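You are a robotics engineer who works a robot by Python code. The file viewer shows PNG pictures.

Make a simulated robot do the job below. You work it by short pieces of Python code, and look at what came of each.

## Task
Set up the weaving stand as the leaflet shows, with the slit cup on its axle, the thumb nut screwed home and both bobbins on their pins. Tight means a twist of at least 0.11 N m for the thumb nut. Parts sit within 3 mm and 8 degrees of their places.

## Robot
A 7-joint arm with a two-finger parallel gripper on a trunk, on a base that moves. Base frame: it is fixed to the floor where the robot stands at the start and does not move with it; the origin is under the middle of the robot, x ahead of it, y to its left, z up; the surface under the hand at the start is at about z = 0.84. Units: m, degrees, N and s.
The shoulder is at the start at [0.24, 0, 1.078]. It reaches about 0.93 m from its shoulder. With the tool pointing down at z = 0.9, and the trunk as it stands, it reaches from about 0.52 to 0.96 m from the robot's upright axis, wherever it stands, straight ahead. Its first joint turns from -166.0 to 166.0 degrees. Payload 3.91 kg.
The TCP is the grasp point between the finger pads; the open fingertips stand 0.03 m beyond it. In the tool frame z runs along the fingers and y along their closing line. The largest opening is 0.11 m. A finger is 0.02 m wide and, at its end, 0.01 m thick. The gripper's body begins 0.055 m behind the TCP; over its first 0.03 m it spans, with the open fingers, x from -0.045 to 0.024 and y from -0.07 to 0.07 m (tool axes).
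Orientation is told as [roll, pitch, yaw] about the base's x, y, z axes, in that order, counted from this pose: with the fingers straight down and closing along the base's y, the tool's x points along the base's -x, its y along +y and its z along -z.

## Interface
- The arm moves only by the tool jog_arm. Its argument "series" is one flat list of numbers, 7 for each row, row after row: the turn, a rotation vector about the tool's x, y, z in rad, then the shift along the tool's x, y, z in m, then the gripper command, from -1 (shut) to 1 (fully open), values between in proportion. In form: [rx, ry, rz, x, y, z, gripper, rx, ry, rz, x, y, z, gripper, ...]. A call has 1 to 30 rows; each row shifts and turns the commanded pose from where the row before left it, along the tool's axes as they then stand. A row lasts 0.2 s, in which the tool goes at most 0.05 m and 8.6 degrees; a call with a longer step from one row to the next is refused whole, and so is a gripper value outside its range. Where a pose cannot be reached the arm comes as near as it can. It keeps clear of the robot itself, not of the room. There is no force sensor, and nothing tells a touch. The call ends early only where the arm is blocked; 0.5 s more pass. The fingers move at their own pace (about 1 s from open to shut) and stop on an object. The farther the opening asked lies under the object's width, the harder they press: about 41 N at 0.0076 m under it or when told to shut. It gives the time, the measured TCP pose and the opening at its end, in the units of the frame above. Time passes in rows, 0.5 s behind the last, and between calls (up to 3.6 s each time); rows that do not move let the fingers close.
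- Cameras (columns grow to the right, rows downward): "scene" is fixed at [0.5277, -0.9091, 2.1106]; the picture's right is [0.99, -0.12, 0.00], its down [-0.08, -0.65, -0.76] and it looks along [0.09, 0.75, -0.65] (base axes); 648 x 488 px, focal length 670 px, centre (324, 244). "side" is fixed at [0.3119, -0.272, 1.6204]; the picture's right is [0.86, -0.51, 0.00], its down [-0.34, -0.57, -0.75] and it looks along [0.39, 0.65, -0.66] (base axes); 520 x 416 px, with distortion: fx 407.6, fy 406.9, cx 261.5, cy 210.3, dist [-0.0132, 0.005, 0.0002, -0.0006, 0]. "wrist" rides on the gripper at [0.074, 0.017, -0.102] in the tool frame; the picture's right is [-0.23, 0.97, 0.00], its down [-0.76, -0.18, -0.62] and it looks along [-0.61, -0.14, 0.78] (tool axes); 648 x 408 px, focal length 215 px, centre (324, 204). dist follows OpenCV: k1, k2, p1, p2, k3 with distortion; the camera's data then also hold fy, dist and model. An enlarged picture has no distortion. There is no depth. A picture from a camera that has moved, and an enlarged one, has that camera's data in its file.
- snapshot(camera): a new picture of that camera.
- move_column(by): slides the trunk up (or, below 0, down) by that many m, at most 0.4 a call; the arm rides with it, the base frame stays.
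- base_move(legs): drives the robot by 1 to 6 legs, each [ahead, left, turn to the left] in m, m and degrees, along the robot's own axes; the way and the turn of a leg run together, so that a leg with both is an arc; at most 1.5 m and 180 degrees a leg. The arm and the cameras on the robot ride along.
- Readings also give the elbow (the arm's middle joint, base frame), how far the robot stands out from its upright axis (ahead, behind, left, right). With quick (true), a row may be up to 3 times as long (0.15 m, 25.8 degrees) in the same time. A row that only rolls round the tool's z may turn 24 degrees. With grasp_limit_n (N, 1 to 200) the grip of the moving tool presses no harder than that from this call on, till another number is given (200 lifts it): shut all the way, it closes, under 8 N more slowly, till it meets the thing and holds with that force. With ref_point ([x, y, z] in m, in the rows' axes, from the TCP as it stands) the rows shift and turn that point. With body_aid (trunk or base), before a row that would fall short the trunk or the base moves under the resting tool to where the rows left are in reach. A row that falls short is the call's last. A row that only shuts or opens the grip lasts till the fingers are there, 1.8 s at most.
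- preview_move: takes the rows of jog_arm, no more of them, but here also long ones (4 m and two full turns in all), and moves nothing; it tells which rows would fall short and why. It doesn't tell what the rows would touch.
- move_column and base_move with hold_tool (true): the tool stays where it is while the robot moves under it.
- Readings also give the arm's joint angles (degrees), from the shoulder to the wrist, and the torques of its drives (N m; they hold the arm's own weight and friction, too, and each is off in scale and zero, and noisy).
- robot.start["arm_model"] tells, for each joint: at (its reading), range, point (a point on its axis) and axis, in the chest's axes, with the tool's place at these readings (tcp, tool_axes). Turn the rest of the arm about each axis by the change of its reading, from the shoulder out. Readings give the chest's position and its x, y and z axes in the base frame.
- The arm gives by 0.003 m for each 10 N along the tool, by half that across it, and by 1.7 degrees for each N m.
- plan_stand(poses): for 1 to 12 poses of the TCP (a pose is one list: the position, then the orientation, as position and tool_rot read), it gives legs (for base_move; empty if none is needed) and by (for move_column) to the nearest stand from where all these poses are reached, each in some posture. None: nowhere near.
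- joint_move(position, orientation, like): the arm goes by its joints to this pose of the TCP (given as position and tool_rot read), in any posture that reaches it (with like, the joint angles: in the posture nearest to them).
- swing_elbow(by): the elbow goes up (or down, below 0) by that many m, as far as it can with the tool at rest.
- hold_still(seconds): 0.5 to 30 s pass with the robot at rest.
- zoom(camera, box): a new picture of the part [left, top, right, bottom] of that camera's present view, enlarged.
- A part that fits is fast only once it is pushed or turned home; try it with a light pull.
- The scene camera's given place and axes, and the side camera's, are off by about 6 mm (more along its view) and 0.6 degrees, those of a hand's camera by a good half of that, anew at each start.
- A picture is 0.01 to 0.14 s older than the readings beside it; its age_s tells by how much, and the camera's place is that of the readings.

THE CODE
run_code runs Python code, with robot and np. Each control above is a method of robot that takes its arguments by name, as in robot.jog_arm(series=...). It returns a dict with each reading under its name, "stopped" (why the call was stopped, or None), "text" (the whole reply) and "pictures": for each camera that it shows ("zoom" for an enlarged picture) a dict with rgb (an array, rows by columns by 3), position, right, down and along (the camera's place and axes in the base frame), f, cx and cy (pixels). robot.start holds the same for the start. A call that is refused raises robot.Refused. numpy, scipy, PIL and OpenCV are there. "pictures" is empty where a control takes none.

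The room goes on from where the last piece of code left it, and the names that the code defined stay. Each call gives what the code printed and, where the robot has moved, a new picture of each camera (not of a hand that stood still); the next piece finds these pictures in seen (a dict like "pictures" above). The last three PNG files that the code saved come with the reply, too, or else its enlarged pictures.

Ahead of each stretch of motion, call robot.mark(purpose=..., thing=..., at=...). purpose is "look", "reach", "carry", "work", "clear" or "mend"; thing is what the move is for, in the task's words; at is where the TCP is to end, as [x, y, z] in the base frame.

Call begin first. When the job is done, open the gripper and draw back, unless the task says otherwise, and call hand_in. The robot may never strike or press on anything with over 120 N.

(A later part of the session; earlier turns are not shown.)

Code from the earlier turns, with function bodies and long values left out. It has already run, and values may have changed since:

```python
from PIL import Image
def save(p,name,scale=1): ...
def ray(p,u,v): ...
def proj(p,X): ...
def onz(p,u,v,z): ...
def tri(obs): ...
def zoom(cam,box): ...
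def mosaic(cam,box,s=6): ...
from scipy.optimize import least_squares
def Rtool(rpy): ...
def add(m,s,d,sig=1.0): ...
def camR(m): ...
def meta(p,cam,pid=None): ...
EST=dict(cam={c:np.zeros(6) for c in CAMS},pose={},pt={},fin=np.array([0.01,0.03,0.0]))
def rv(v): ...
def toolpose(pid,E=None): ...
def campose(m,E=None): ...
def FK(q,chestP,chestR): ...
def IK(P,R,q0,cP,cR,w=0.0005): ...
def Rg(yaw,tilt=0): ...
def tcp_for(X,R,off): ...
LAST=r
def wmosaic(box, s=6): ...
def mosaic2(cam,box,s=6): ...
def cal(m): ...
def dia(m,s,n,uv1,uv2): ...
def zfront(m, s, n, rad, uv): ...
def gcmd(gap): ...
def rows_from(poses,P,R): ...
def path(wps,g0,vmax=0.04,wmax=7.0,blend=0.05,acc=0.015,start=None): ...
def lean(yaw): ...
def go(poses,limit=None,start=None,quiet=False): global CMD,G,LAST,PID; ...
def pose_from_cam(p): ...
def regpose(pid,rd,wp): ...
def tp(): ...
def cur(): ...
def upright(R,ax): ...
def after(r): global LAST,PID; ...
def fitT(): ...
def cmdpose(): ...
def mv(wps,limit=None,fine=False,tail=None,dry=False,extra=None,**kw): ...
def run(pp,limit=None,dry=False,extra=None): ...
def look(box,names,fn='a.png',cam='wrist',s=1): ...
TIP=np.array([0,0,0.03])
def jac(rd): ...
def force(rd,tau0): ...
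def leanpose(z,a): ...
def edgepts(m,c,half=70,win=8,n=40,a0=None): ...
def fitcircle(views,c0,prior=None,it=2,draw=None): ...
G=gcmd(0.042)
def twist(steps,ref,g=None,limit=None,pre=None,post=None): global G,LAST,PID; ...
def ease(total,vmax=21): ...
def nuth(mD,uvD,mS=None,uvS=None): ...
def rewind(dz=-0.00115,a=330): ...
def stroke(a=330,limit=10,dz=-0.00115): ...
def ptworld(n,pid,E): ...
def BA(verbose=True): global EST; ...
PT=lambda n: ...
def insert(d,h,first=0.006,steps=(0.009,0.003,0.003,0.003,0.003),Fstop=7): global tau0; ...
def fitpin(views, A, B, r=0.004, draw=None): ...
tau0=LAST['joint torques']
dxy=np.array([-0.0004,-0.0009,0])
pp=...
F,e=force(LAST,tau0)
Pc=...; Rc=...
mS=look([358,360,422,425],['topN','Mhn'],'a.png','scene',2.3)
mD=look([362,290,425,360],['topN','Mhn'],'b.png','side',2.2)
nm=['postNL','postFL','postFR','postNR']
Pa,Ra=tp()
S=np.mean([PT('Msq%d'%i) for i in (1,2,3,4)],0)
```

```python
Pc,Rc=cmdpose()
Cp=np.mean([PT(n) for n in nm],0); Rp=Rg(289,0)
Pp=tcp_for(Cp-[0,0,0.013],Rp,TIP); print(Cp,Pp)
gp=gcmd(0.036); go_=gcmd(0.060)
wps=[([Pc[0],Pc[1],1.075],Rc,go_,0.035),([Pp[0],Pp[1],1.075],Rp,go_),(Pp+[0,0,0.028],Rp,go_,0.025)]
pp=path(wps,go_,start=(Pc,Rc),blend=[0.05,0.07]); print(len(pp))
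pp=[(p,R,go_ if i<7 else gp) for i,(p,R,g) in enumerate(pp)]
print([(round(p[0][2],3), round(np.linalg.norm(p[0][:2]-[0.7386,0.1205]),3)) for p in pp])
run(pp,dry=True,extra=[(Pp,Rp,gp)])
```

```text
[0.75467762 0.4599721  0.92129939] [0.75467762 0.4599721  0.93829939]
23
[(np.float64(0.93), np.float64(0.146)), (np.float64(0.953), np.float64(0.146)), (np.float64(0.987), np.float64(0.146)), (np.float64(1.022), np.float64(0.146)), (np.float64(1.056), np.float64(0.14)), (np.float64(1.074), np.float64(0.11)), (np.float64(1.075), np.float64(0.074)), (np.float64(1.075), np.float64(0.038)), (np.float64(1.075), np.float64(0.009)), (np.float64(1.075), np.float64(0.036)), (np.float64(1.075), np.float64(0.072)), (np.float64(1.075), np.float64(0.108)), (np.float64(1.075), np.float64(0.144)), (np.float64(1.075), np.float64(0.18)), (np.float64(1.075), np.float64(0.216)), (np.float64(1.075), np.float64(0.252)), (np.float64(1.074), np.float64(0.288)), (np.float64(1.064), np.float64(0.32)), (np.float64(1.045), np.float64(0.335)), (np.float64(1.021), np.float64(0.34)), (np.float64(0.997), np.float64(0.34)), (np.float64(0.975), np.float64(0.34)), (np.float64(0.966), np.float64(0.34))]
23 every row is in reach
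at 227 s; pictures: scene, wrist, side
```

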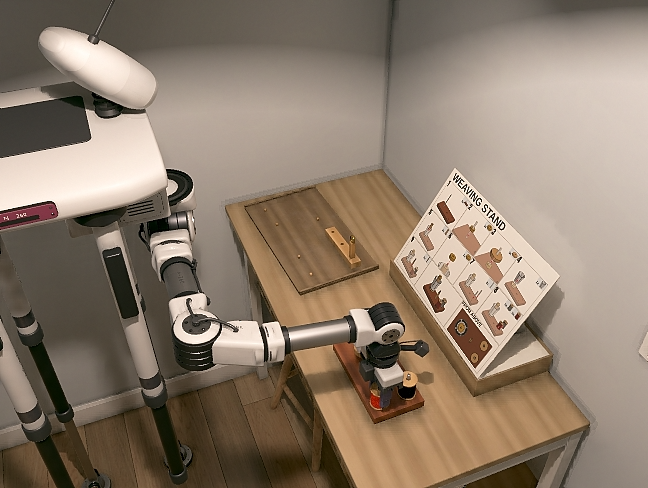

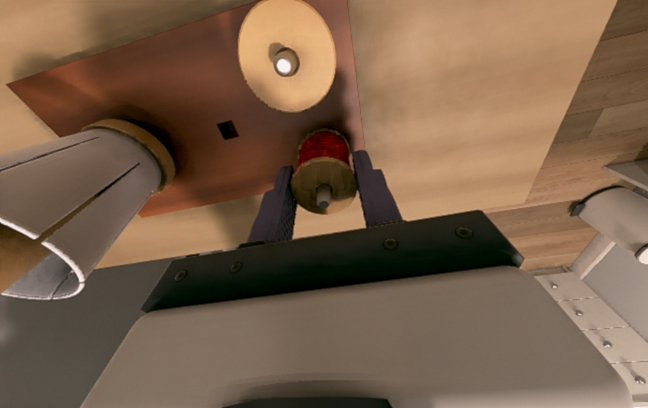

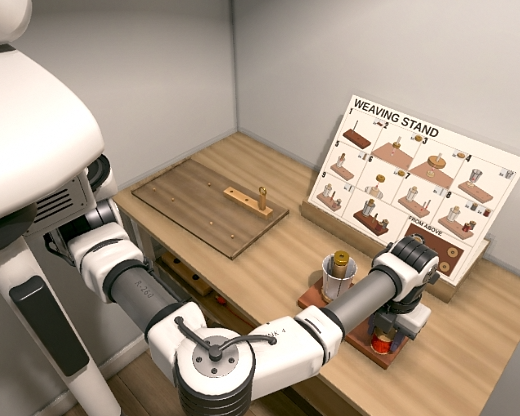

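```python
robot.mark(purpose='clear',thing='red bobbin',at=[Pc[0],Pc[1],1.075])
r=run([(Pc,Rc,go_)])
robot.mark(purpose='reach',thing='eye post',at=Pp.tolist())
r=run(pp)
mW=look([260,90,400,220],nm,'a.png','wrist',1.2)
mS=look([330,215,380,275],nm,'b.png','scene',2.5)
mD=look([240,160,290,220],nm,'c.png','side',2.5)
```

```text
pid 80 t 228.2 pos [0.7423, -0.0256, 0.9205] [-0.1, 0.1, -164.0] gap 0.0602 err mm [-0.5 -2.  -2.3] deg [ 0.21 -0.04 -0.14] 
  q [98.3, 90.2, -94.1, 93.4, -89.9, 85.9, -6.5] tau [0.67, 16.54, 8.94, 0.24, 0.11, 0.14, -0.07] elbow [0.3838, -0.0521, 1.1476] chest z 1.152
pid 81 t 233.3 pos [0.7545, 0.4603, 0.9673] [0.0, 0.3, -71.2] gap 0.0356 err mm [-0.  -0.3 -1.1] deg [ 0.31  0.18 -0.29] 
  q [50.1, 95.0, -90.7, 109.9, -85.4, 87.4, -34.8] tau [0.12, 13.68, 7.96, -0.86, -0.05, -0.03, -0.09] elbow [0.6223, 0.1253, 1.1845] chest z 1.1523
  postNL [398.2 471.9]
  postFL [505.9 449.3]
  postFR [530.2 547.1]
  postNR [425.7 569. ]
  postNL [291.1 397.7]
  postFL [348.6 380.1]
  postFR [379.4 418.2]
  postNR [321.3 436.4]
  postNL [295.  512.3]
  postFL [336.8 482. ]
  postFR [387.1 508.2]
  postNR [345.2 539.3]
at 233 s; pictures: scene, wrist, side, a.png, b.png, c.png
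```

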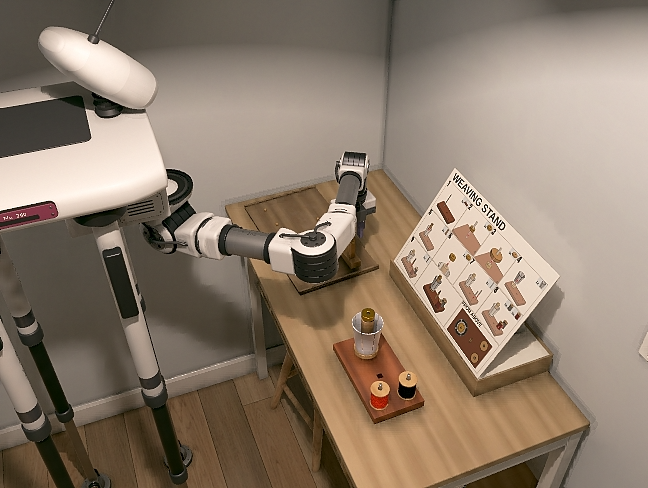

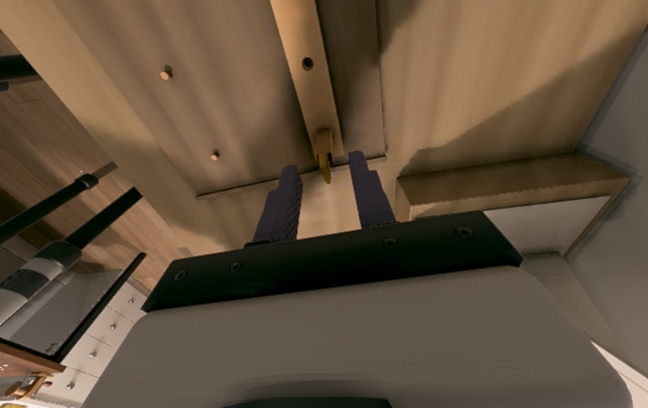

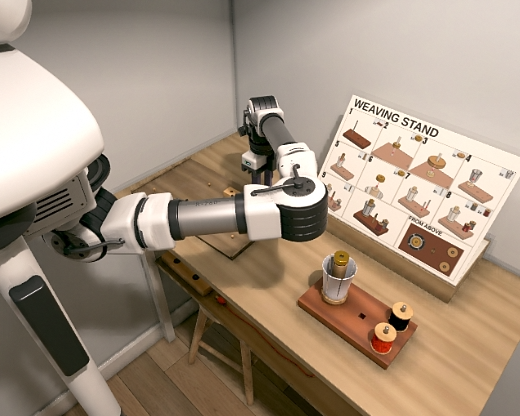

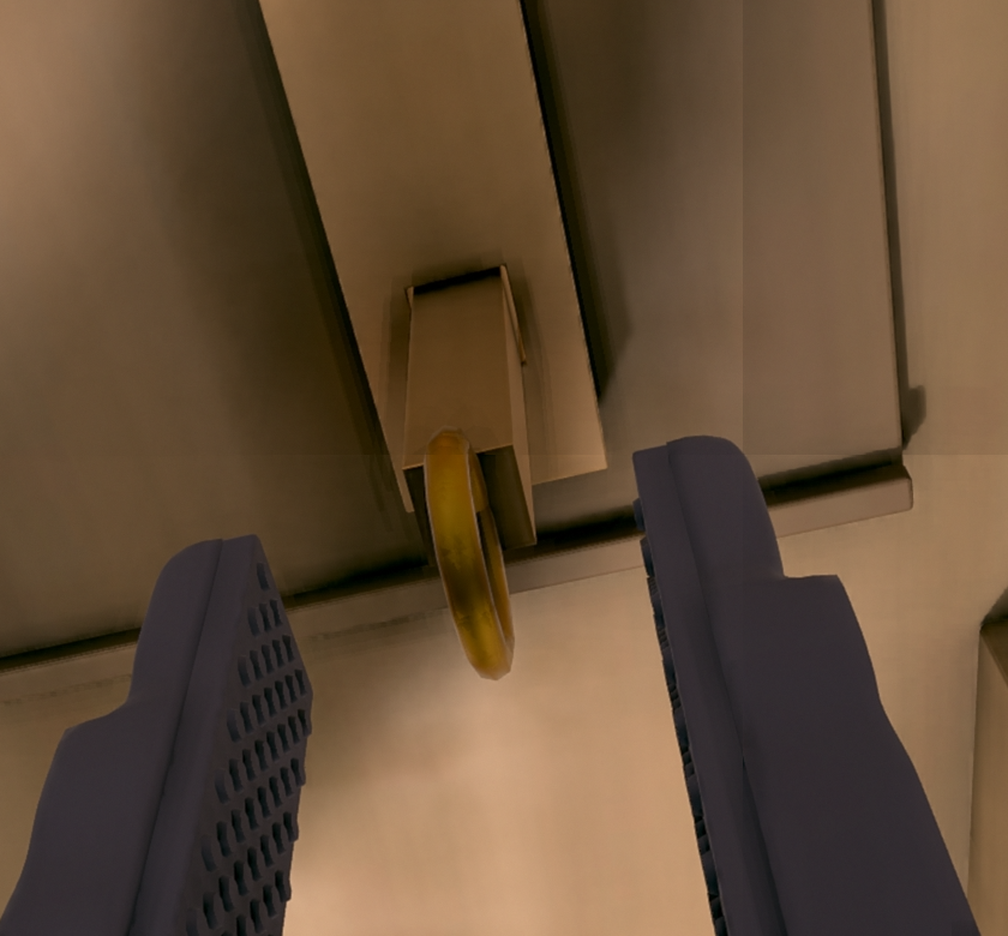

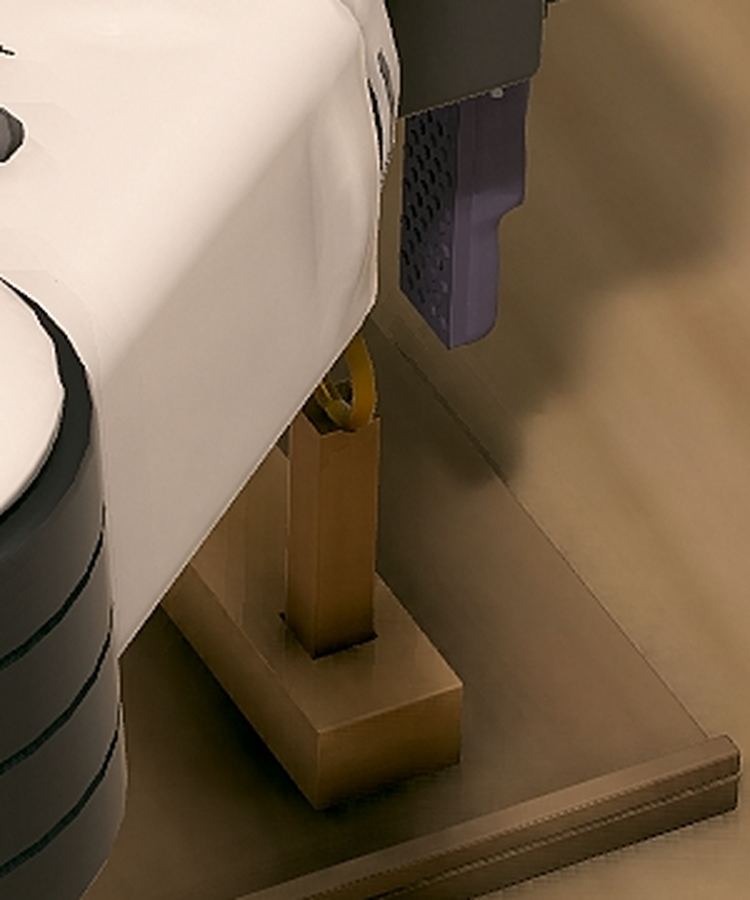

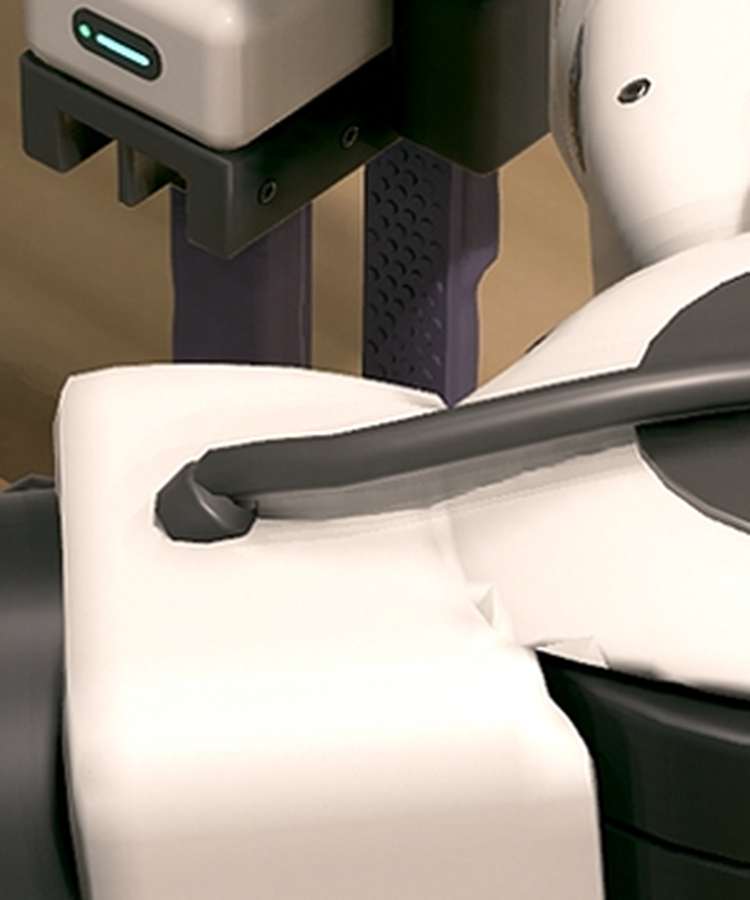

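```python
add(mW,1.2,{'postNL':(403,469),'postFL':(512,446),'postFR':(536,544)},1.5)
BA(nm)
Pa,Ra=tp(); Cp=np.mean([PT(n) for n in nm],0); Pp=tcp_for(Cp-[0,0,0.013],Rp,TIP)
print('in tool',(Ra.T@(Cp-Pa)*1000).round(1),'d',(Pp-Pa)*1000)
r=mv([(Pp,Rp,G,0.012)],fine=True,limit=30,tail=[gcmd(0.003)],acc=0.006)
mW=look([260,90,400,220],nm,'a.png','wrist',1.2)
mS=look([330,215,380,275],nm,'b.png','scene',2.5)
```

```text
rms 0.49 pose 81 [-0.51 -0.34  0.06]
postNL [0.7472 0.4638 0.9213]
postFL [0.7583 0.4674 0.9213]
postFR [0.7623 0.4563 0.9213]
postNR [0.7511 0.4525 0.9213]
in tool [ 0.2  0.8 44. ] d [  0.54592876   0.68932119 -26.98370113]
pid 82 t 236.4 pos [0.7555, 0.4603, 0.9399] [0.3, -0.3, -70.6] gap 0.0109 err mm [-0.2  1.  -0.5] deg [ 0.03  0.07 -0.06] 
  q [49.4, 93.4, -93.6, 109.8, -88.4, 85.6, -34.7] tau [0.45, 14.42, 8.35, 0.26, -0.01, 0.05, 0.02] elbow [0.6276, 0.1275, 1.1727] chest z 1.1522
  postNL [384.6 615.1]
  postFL [507.9 591.6]
  postFR [534.2 694.9]
  postNR [415.7 717.5]
  postNL [291.  397.7]
  postFL [348.7 379.9]
  postFR [379.5 418.1]
  postNR [321.4 436.3]
at 236 s; pictures: scene, wrist, side, a.png, b.png
```

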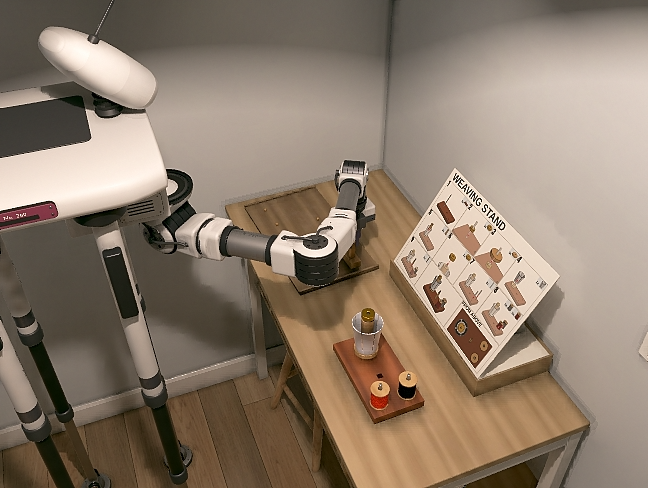

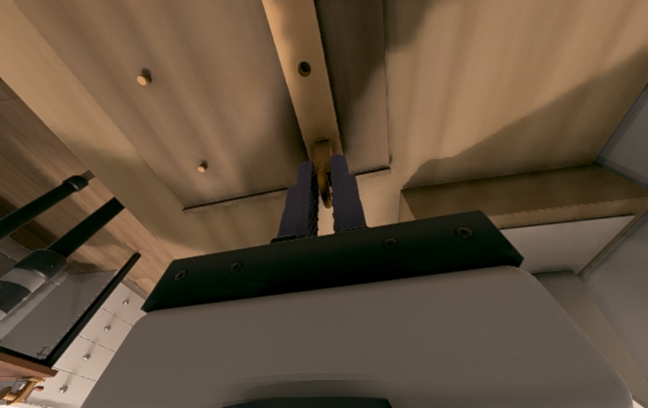

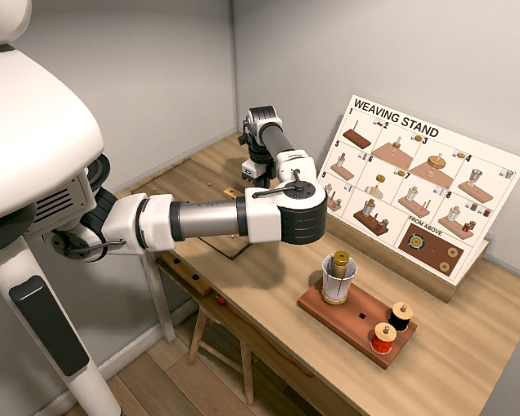

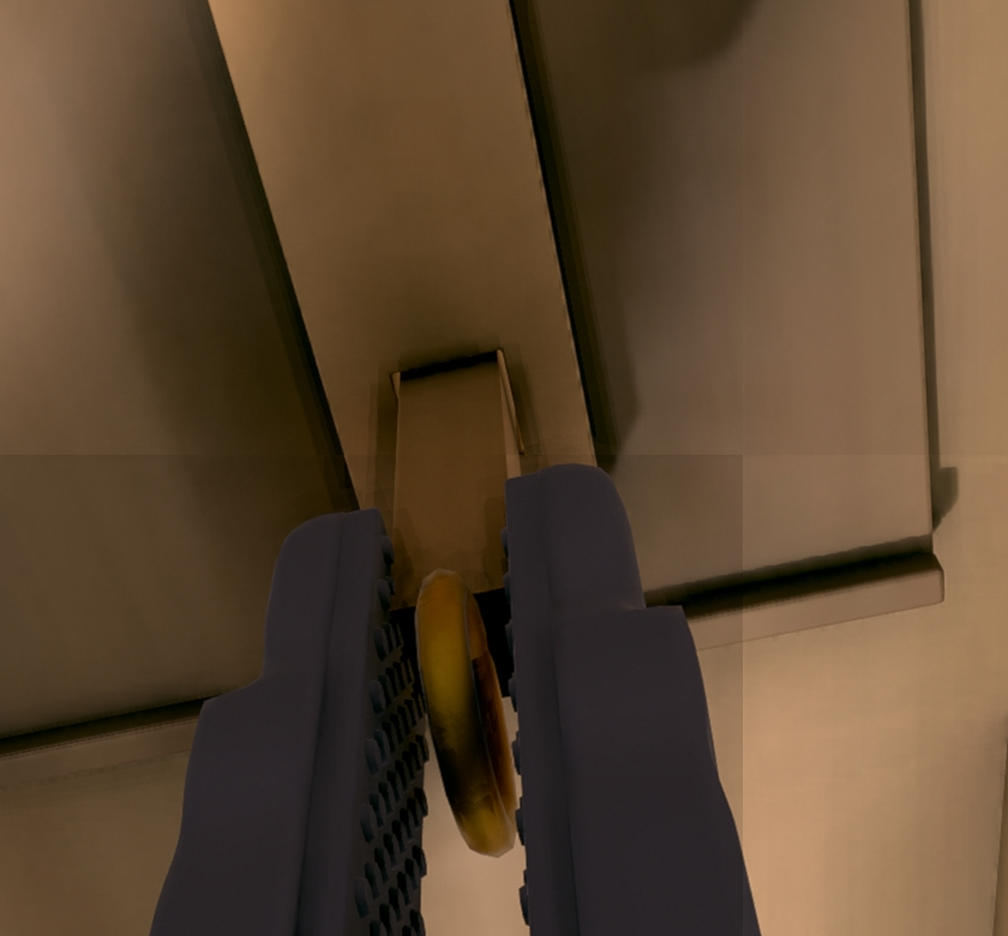

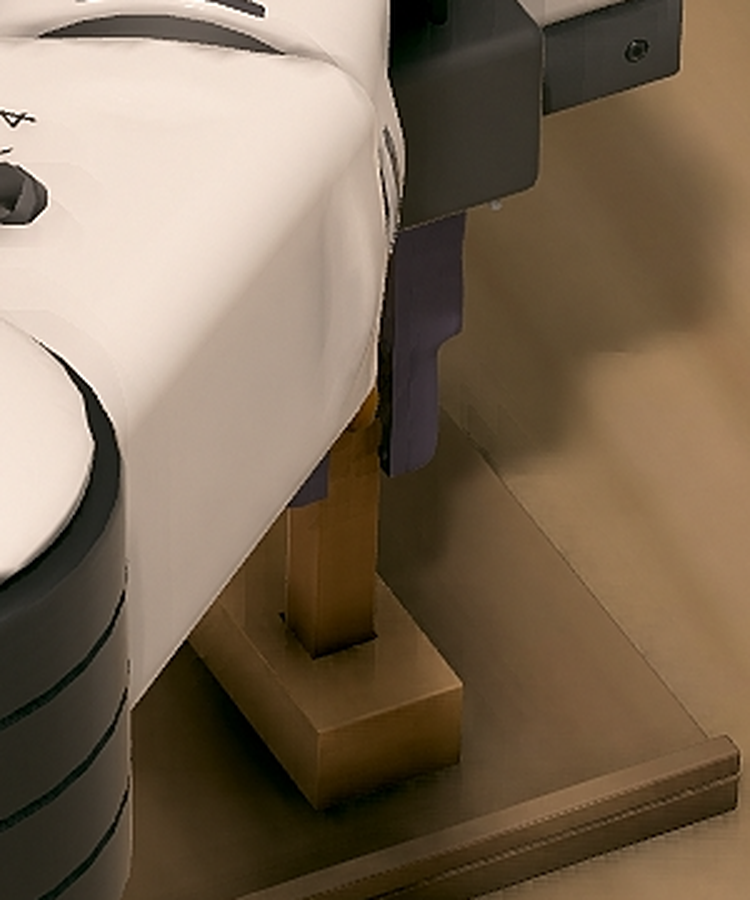

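```python
Pa,Ra=tp(); Pc,Rc=cmdpose()
Tp_top=Ra.T@(Cp-Pa); Tp_ax=Ra.T@np.array([0,0,-1.]); Tp_bot=Tp_top+Tp_ax*0.0728; print(Tp_top,Tp_bot)
S=np.mean([PT('Msq%d'%i) for i in (1,2,3,4)],0)
Rs=Rg(195.9,0)
Ph=tcp_for(S+[0,0,0.008],Rs,np.array([Tp_top[0],0,Tp_bot[2]]))+[0,0.0007,0.001]; print(S,Ph)
robot.mark(purpose='carry',thing='eye post',at=(Ph-[0,0,0.0265]).tolist())
wps=[(Pc+[0,0,0.025],Rc,G,0.012),([Pc[0],Pc[1],1.03],Rc,G,0.03),([0.757,0.22,1.128],Rg(240,0),G),([Ph[0],Ph[1],1.128],Rs,G),(Ph,Rs,G,0.025)]
pp=path(wps,G,start=(Pc,Rc),blend=[0.005,0.04,0.05,0.04]); print(len(pp))
print([(float(round(p[0][2]-0.091,3)), float(round(np.linalg.norm(p[0][:2]-[0.7386,0.1205]),3))) for p in pp])
run(pp,dry=True,extra=[(Ph-[0,0,0.027],Rs,G)])
```

```text
[-0.00139103 -0.00080938  0.01745988] [-0.00100322 -0.00083099  0.09025884]
[0.75965223 0.04789313 0.86505467] [0.76099005 0.04897422 0.96431351]
26
[(0.856, 0.341), (0.867, 0.341), (0.881, 0.341), (0.906, 0.341), (0.933, 0.333), (0.953, 0.306), (0.966, 0.273), (0.98, 0.24), (0.993, 0.208), (1.007, 0.175), (1.02, 0.142), (1.031, 0.111), (1.036, 0.083), (1.037, 0.058), (1.037, 0.035), (1.037, 0.021), (1.037, 0.032), (1.037, 0.054), (1.022, 0.071), (0.998, 0.075), (0.974, 0.075), (0.95, 0.075), (0.926, 0.075), (0.902, 0.075), (0.881, 0.075), (0.873, 0.075)]
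26 every row is in reach
at 236 s; pictures: scene, wrist, side
```

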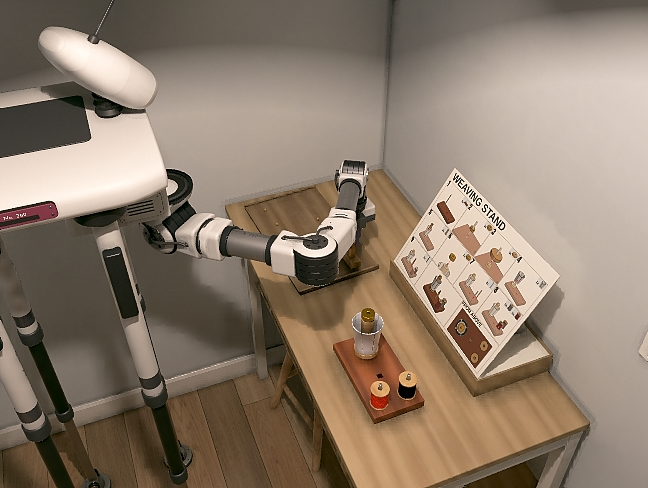

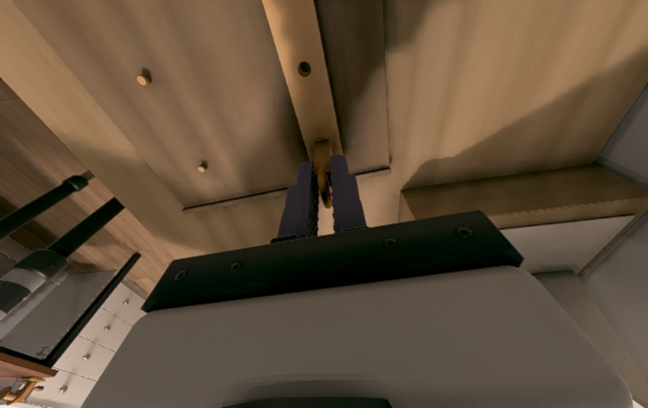

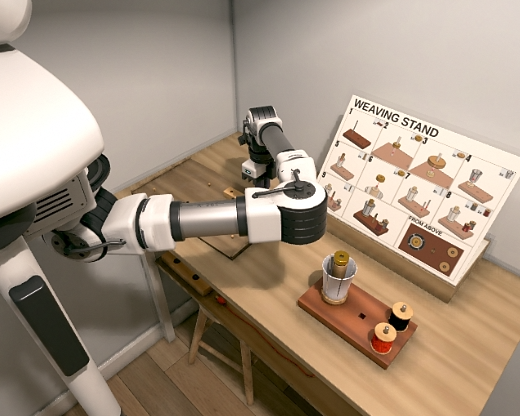

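```python
r=run(pp)
sq=['Msq1','Msq2','Msq3','Msq4']
mS=look([362,335,402,388],sq,'a.png','scene',3)
mD=look([345,275,390,328],sq,'b.png','side',3)
mW=look([280,95,370,185],sq,'c.png','wrist',1.8)
```

```text
pid 83 t 242.0 pos [0.7621, 0.0493, 0.9646] [0.1, -0.2, -163.8] gap 0.0109 err mm [ 0.1  0.1 -0.3] deg [-0.06  0.14  0.11] 
  q [93.5, 94.3, -91.8, 99.6, -86.2, 87.7, 4.2] tau [0.48, 15.28, 9.11, 0.24, -0.01, 0.0, 0.05] elbow [0.413, -0.0433, 1.1844] chest z 1.1558
  Msq1 [254.4 715.4]
  Msq2 [344.4 685.3]
  Msq3 [388.8 759.4]
  Msq4 [298.4 790.6]
  Msq1 [235.3 746.9]
  Msq2 [294.1 681.7]
  Msq3 [385.1 743.9]
  Msq4 [327.2 810.8]
  Msq1 [433.5 522.9]
  Msq2 [400.  388.8]
  Msq3 [540.9 355.8]
  Msq4 [570.8 492.8]
at 242 s; pictures: scene, wrist, side, a.png, b.png, c.png
```

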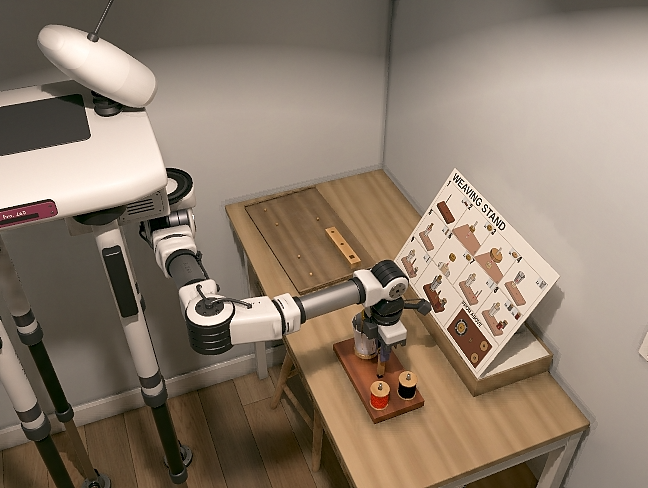

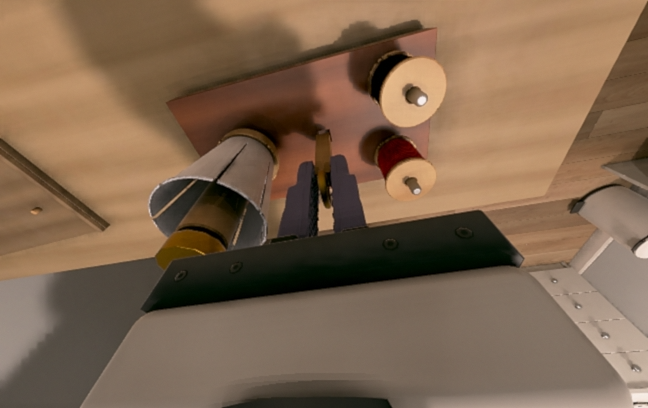

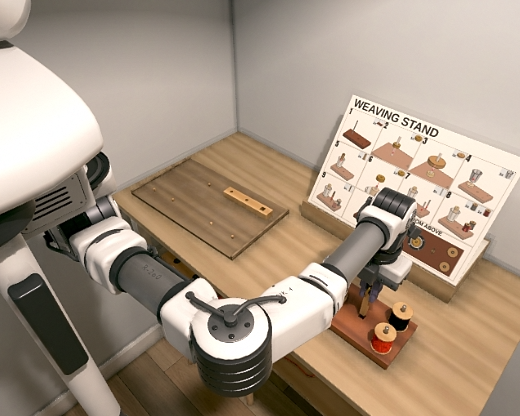

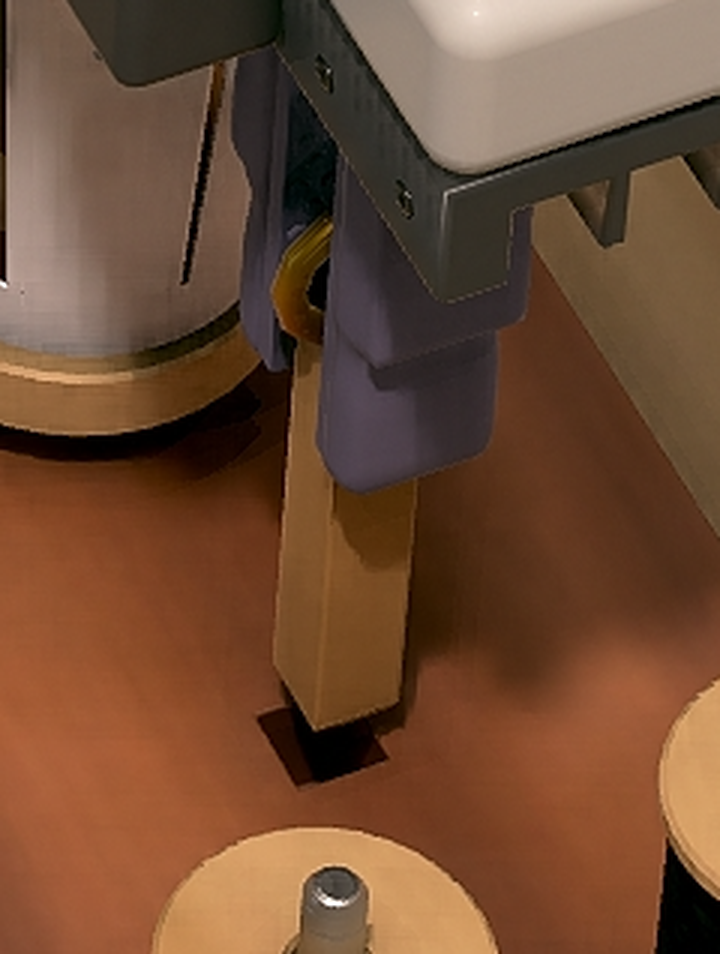

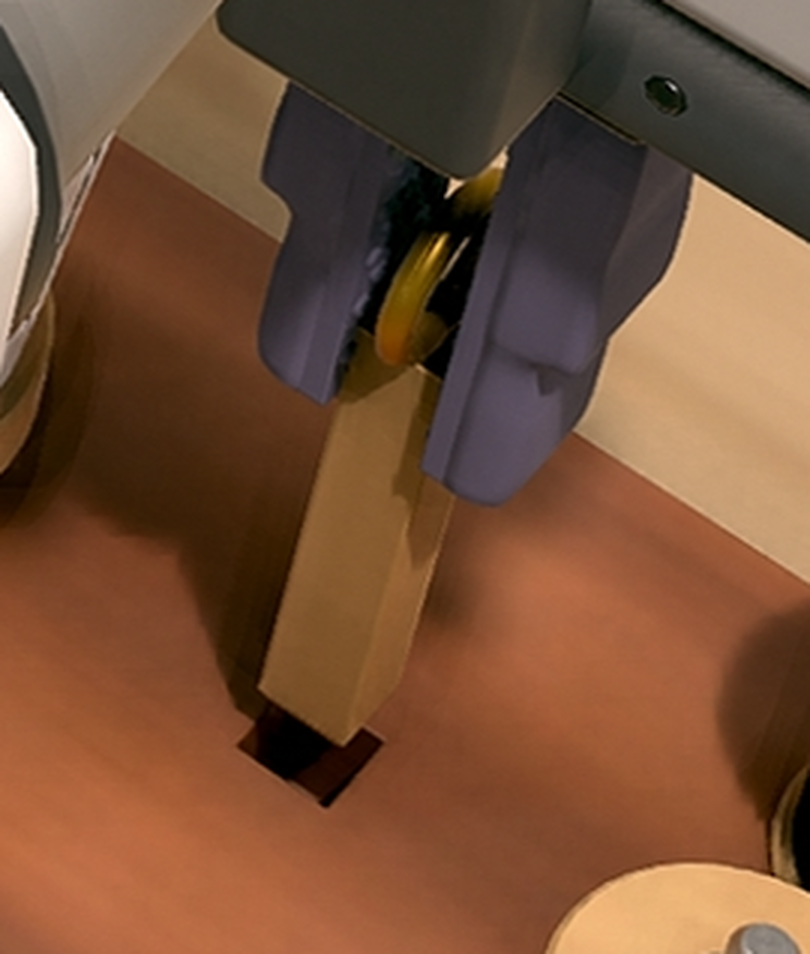

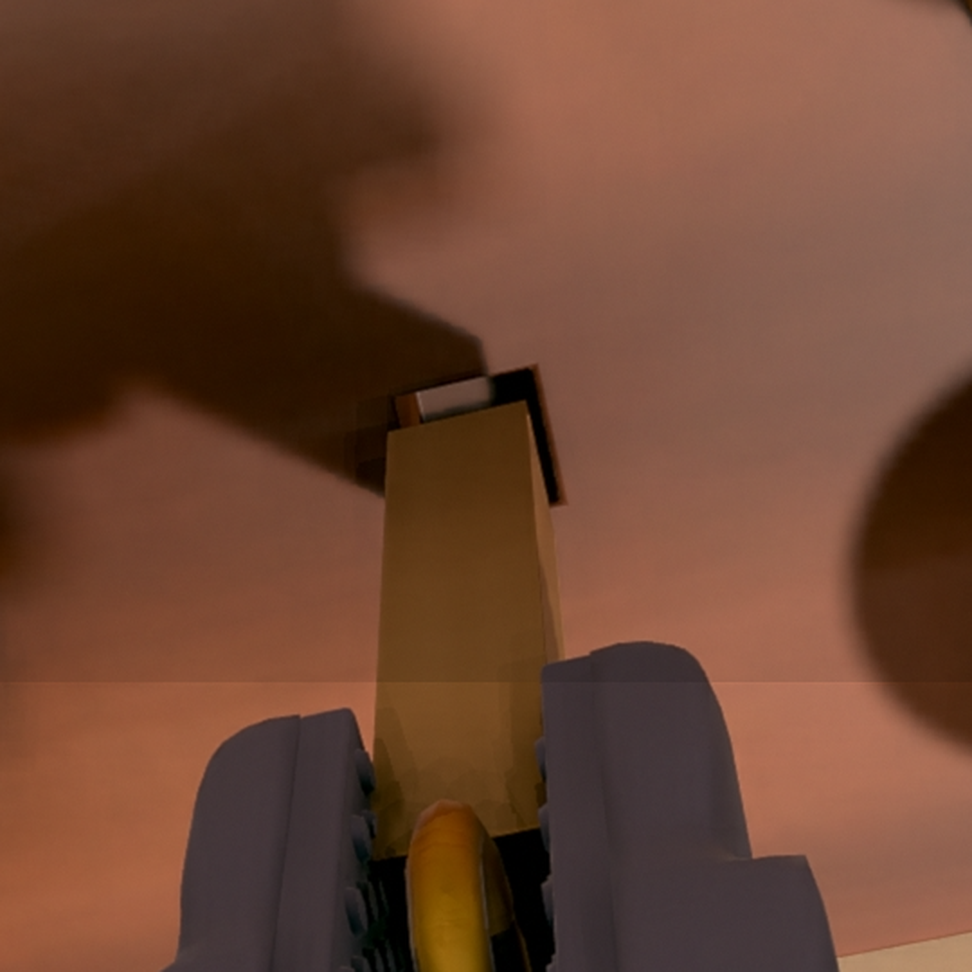

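```python
def crop(m,box,fn,s=8,gam=0.7):
    im=(255*(m['img']/255.)**gam).astype(np.uint8); c=Image.fromarray(im).crop(box); c=c.resize((c.width*s,c.height*s),Image.BICUBIC); c.save(fn); return (box[0],box[1],s)
cS=crop(mS,(70,200,150,275),'a.png',11); cD=crop(mD,(65,205,145,280),'b.png',11); cW=crop(mW,(200,190,330,295),'c.png',8)
```

```text
at 242 s; pictures: a.png, b.png, c.png
```

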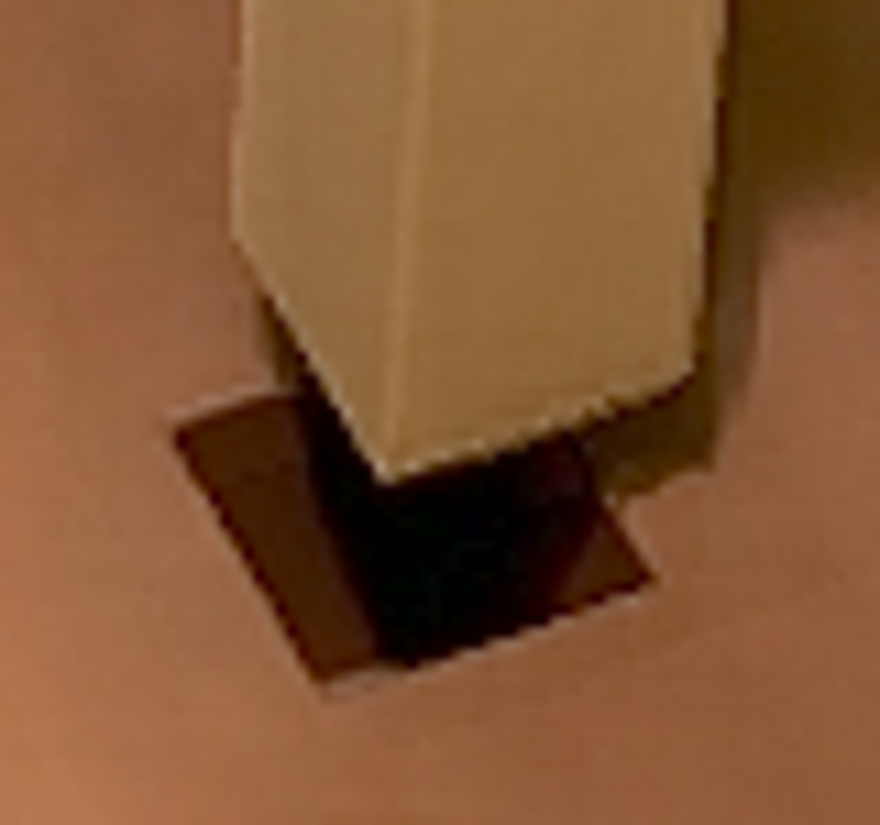

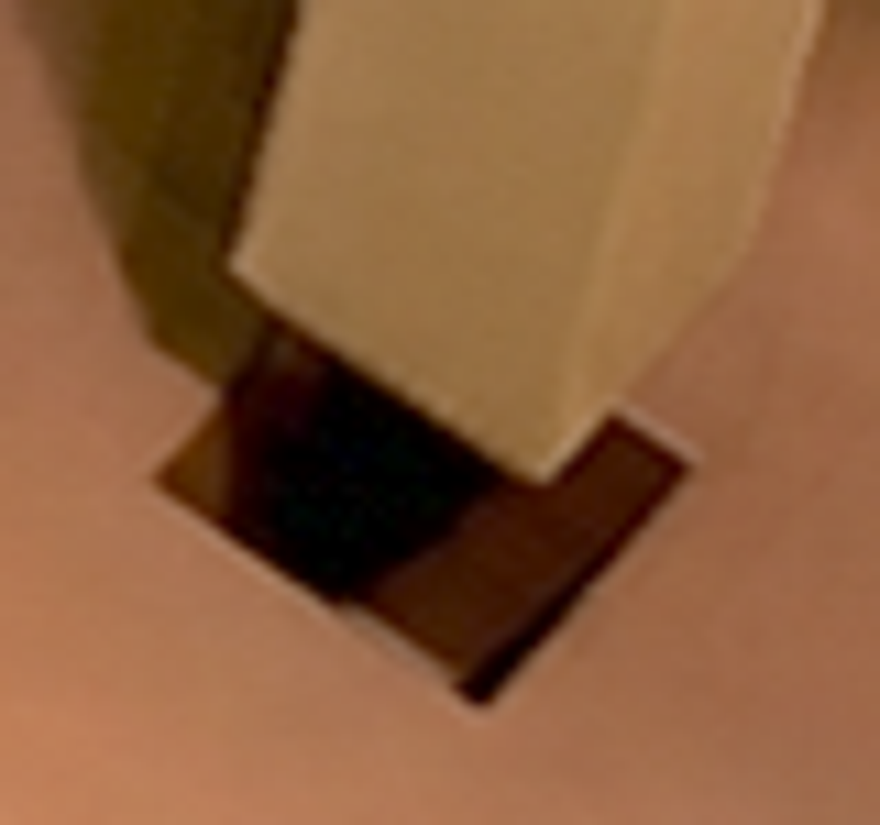

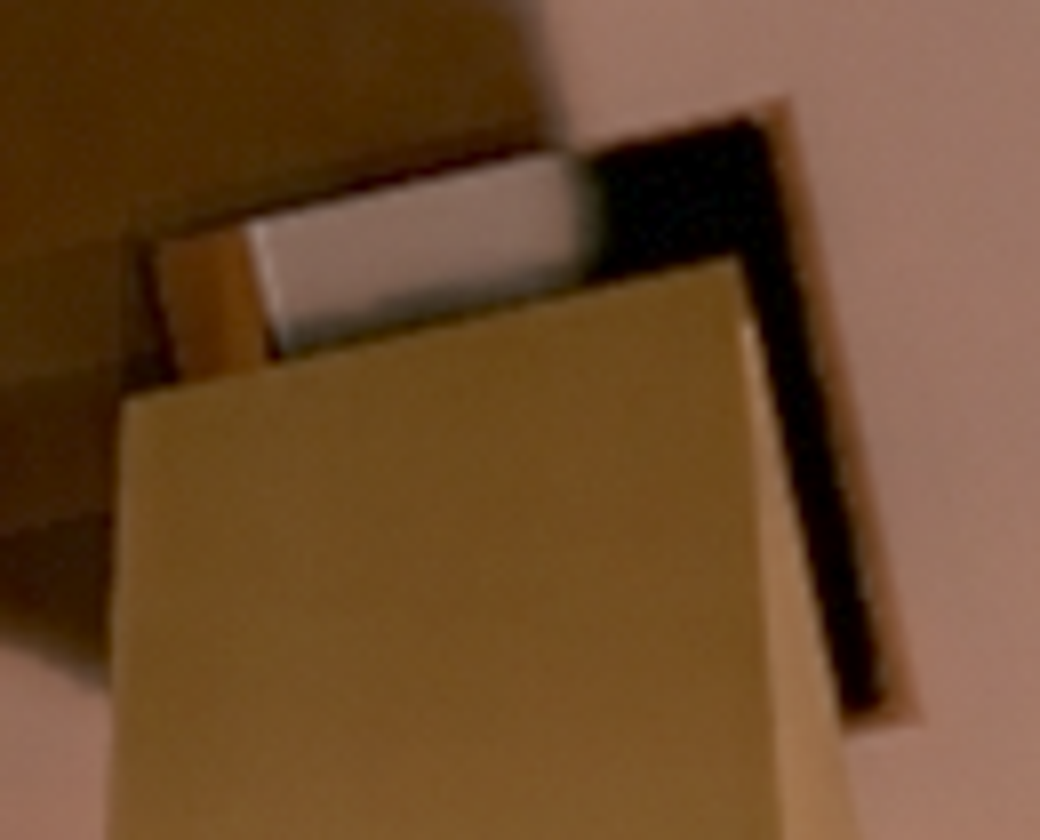

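```python
def unc(c,d): return {k:np.array([c[0]+u/c[2],c[1]+v/c[2]]) for k,(u,v) in d.items()}
SG={1:(-1,1),2:(1,1),3:(1,-1),4:(-1,-1)}
def sqc(C,yaw,a,i):
    e1=np.array([np.cos(yaw),np.sin(yaw),0]); e2=np.array([-e1[1],e1[0],0]); return C+a/2*(SG[i][0]*e1+SG[i][1]*e2)
def fitfoot(views,f0):
    cams=[cal(m) for m,_ in views]; S0=np.mean([PT('Msq%d'%i) for i in (1,2,3,4)],0)
    def res(x):
        r=[]
        for j,(m,d) in enumerate(views):
            for k,q in d.items():
                i=int(k[1])
                X=sqc(S0,x[0],x[1],i) if k[0]=='h' else sqc(x[4:7]+(x[7:10] if k[0]=='t' else 0),x[2],x[3],i)
                r+=list((proj(cams[j],X)+x[10+2*j:12+2*j]-q)/(2 if k[0]=='t' else 1))
        r+=list((x[7:10]-[0,0,0.072])/0.01)
        return np.array(r)
    x=np.array([np.radians(15.9),.0128,np.radians(15.9),.0118,*f0,0,0,.072]+[0,0]*len(views)); s=least_squares(res,x,x_scale='jac'); x=s.x
    sd=np.sqrt(np.diag(np.linalg.inv(s.jac.T@s.jac)))*max(0.3,np.sqrt(np.mean(s.fun**2)))
    d=x[4:7]-S0; e1=np.array([np.cos(x[0]),np.sin(x[0]),0]); e2=np.array([-e1[1],e1[0],0])
    print('rms',np.sqrt(np.mean(s.fun**2)).round(2),'hole yaw,side',np.degrees(x[0]).round(2),(x[1]*1e3).round(2),'foot yaw,side',np.degrees(x[2]).round(2),(x[3]*1e3).round(2))
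    print('foot-hole mm',(d*1e3).round(2),'sd',(sd[4:7]*1e3).round(2),'along short/long',(d@e1*1e3).round(2),(d@e2*1e3).round(2),'axis',(x[7:10]*1e3).round(1),'shifts',x[10:].round(1))
    return d,x
oS=unc(cS,{'f1':(230,240),'f4':(388,484),'f3':(696,374),'h1':(165,427),'h4':(322,692),'h3':(662,579)})
oD=unc(cD,{'f1':(226,268),'f4':(541,487),'f3':(744,260),'h1':(149,480),'h4':(482,712),'h3':(696,465)})
oW=unc(cW,{'f2':(122,402),'f3':(738,255),'h2':(140,240),'h3':(792,93),'h4':(922,720)})
oD['t1']=np.array([358,329])/3; oD['t4']=np.array([440,379])/3; oW['t2']=np.array([371,862])/1.8; oW['t3']=np.array([542,828])/1.8
d,x=fitfoot([(mS,oS),(mD,oD),(mW,oW)],S+[0,0,.009])
print('actual-cmd',(tp()[0]-cmdpose()[0])*1000)
```

```text
rms 0.71 hole yaw,side 15.69 13.21 foot yaw,side 16.66 11.78
foot-hole mm [1.13 0.81 9.8 ] sd [0.1  0.09 0.21] along short/long 1.31 0.47 axis [-0.5  0.2 70.9] shifts [ 0.7 -0.2  0.1 -0.7 -3.1  5.3]
actual-cmd [ 0.13916317  0.08888727 -0.34238415]
at 242 s; pictures: none, as the robot has not moved
```

```python
tau0=LAST['joint torques']
Pc,Rc=cmdpose(); dxy=np.array([-d[0],-d[1],0]); R2=rv(np.radians([0,0,-0.8]))@Rc; R1=rv(np.radians([0,0,-0.4]))@Rc
pp=[(Pc+dxy*.3+[0,0,-0.0015],R1,G),(Pc+dxy*.65+[0,0,-0.004],R2,G),(Pc+dxy*.9+[0,0,-0.0062],R2,G),(Pc+dxy+[0,0,-0.0075],R2,G),(Pc+dxy+[0,0,-0.008],R2,G)]
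r=run(pp); print(force(LAST,tau0))
mS=look([362,335,402,388],[],'a.png','scene',1); mD=look([345,275,390,328],[],'b.png','side',1); mW=look([280,95,370,185],[],'c.png','wrist',1)
cS=crop(mS,(70,200,150,275),'a.png',11); cD=crop(mD,(65,205,145,280),'b.png',11); cW=crop(mW,(200,200,330,305),'c.png',8)
```

```text
pid 84 t 243.3 pos [0.7591, 0.0489, 0.9555] [-0.2, 0.0, -164.8] gap 0.0109 err mm [ 0.8 -2.3 -1.4] deg [ 0.43  0.03 -0.02] 
  q [93.9, 93.6, -92.3, 99.7, -86.6, 87.1, 4.9] tau [0.64, 15.11, 8.42, -0.45, 0.11, -0.04, -0.17] elbow [0.4099, -0.0428, 1.1772] chest z 1.1558
(array([-0. , -0.1,  1.2]), array([ 0.19,  0.23, -0.24, -0.73,  0.11, -0.03, -0.22]))
at 243 s; pictures: scene, wrist, side, a.png, b.png, c.png
```

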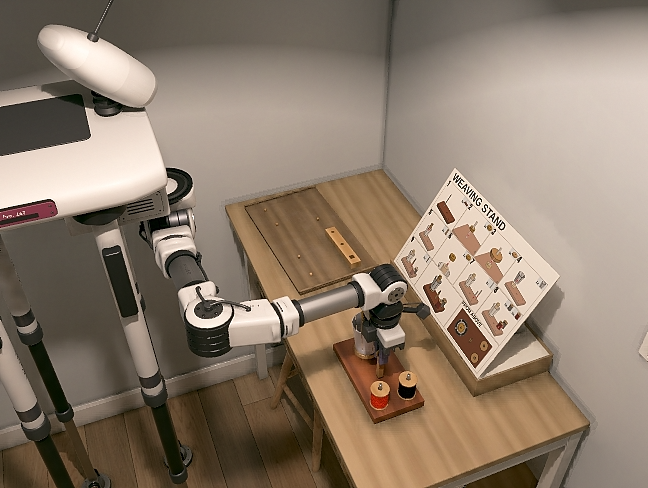

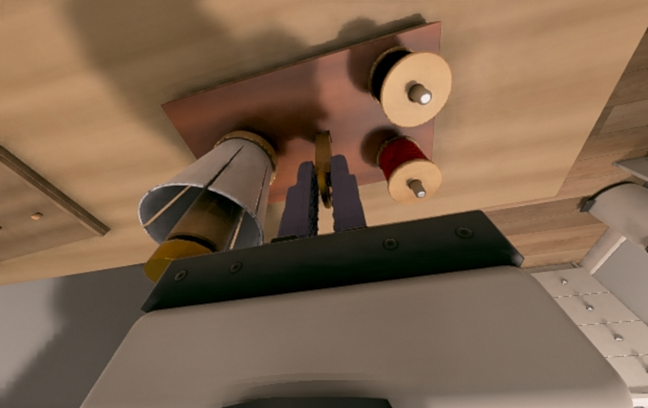

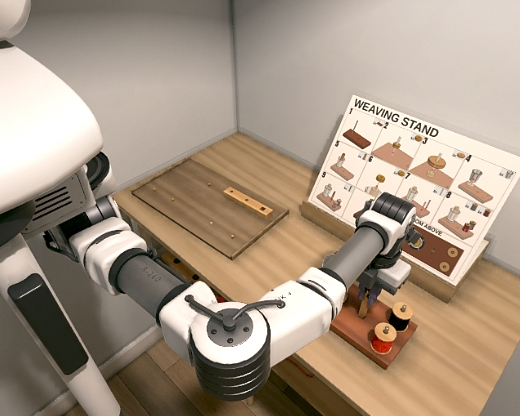

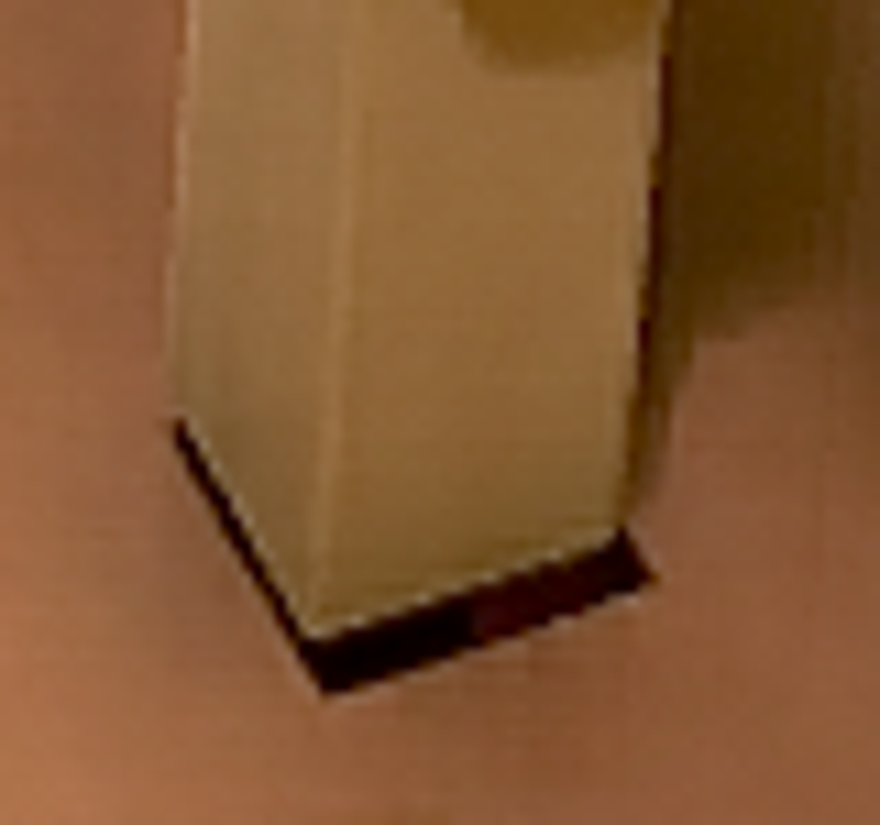

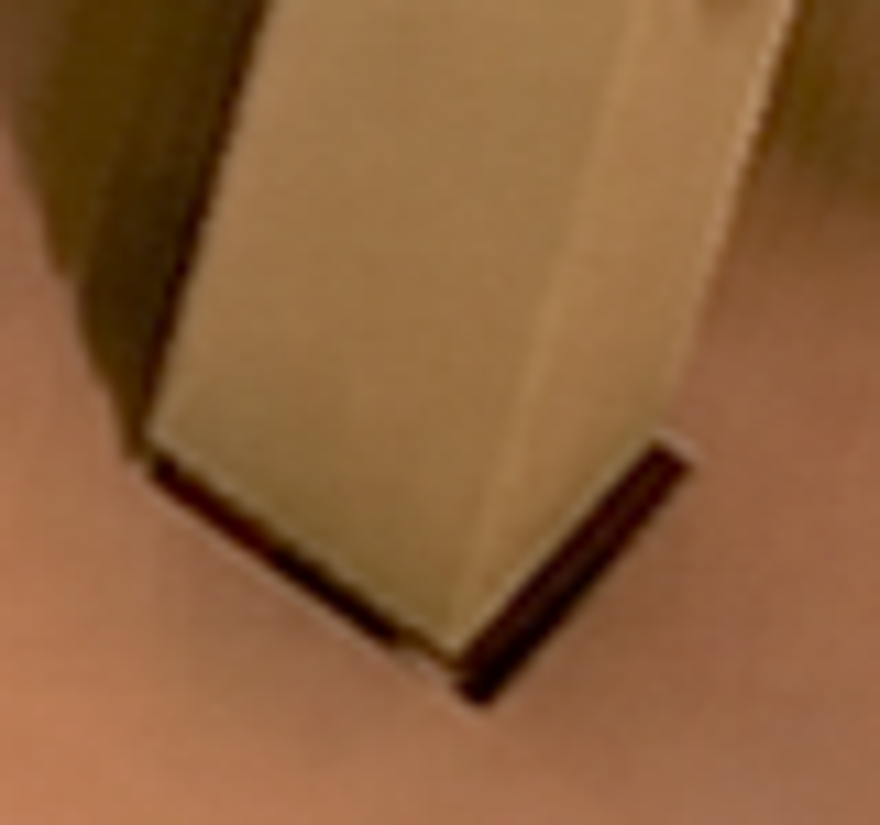

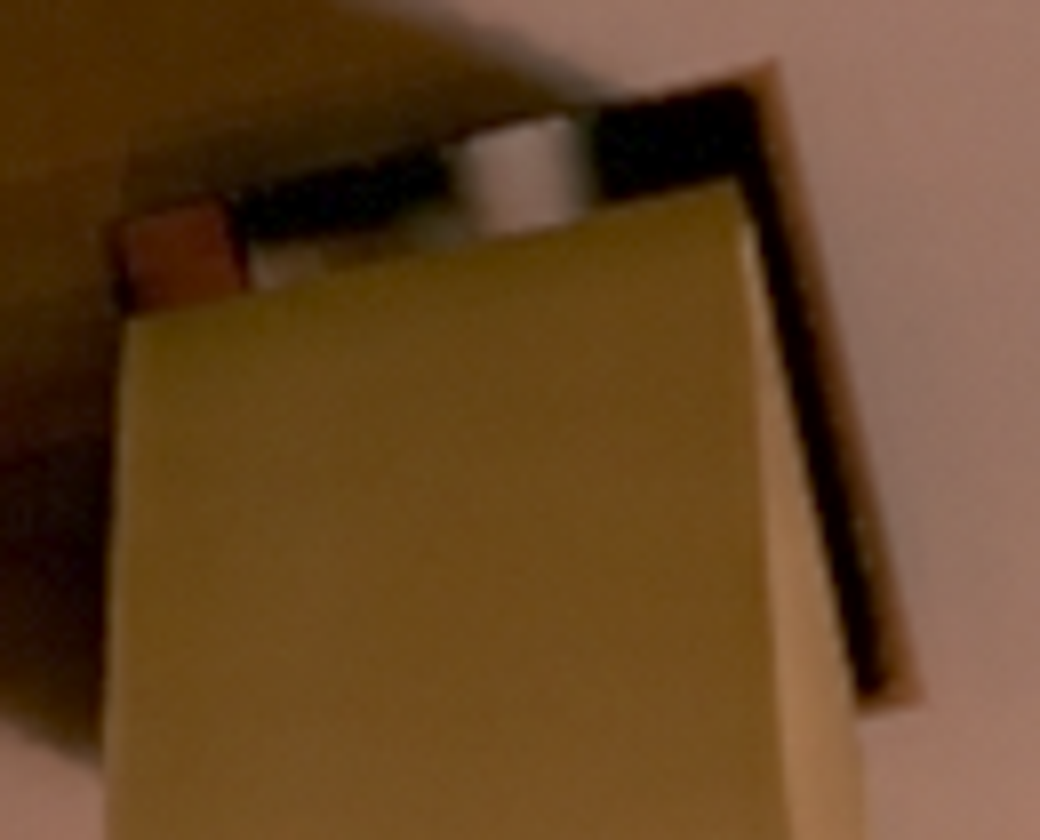

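```python
oS=unc(cS,{'f1':(160,402),'f4':(313,643),'f3':(622,530),'h1':(165,427),'h4':(324,695),'h3':(662,579)})
oD=unc(cD,{'f1':(143,440),'f4':(455,660),'f3':(661,430),'h1':(149,480),'h4':(482,712),'h3':(696,465)})
oW=unc(cW,{'f2':(122,322),'f3':(738,175),'h2':(100,213),'h3':(777,58),'h4':(926,703)})
d,x=fitfoot([(mS,oS),(mD,oD),(mW,oW)],S+[0,0,.001])
```

```text
rms 0.48 hole yaw,side 15.62 13.27 foot yaw,side 15.86 12.1
foot-hole mm [-0.87  0.29  1.99] sd [0.07 0.07 0.15] along short/long -0.76 0.51 axis [-0. -0. 72.] shifts [ 0.5 -0.2 -0.3 -1.   9.6 -7. ]
at 243 s; pictures: none, as the robot has not moved
```

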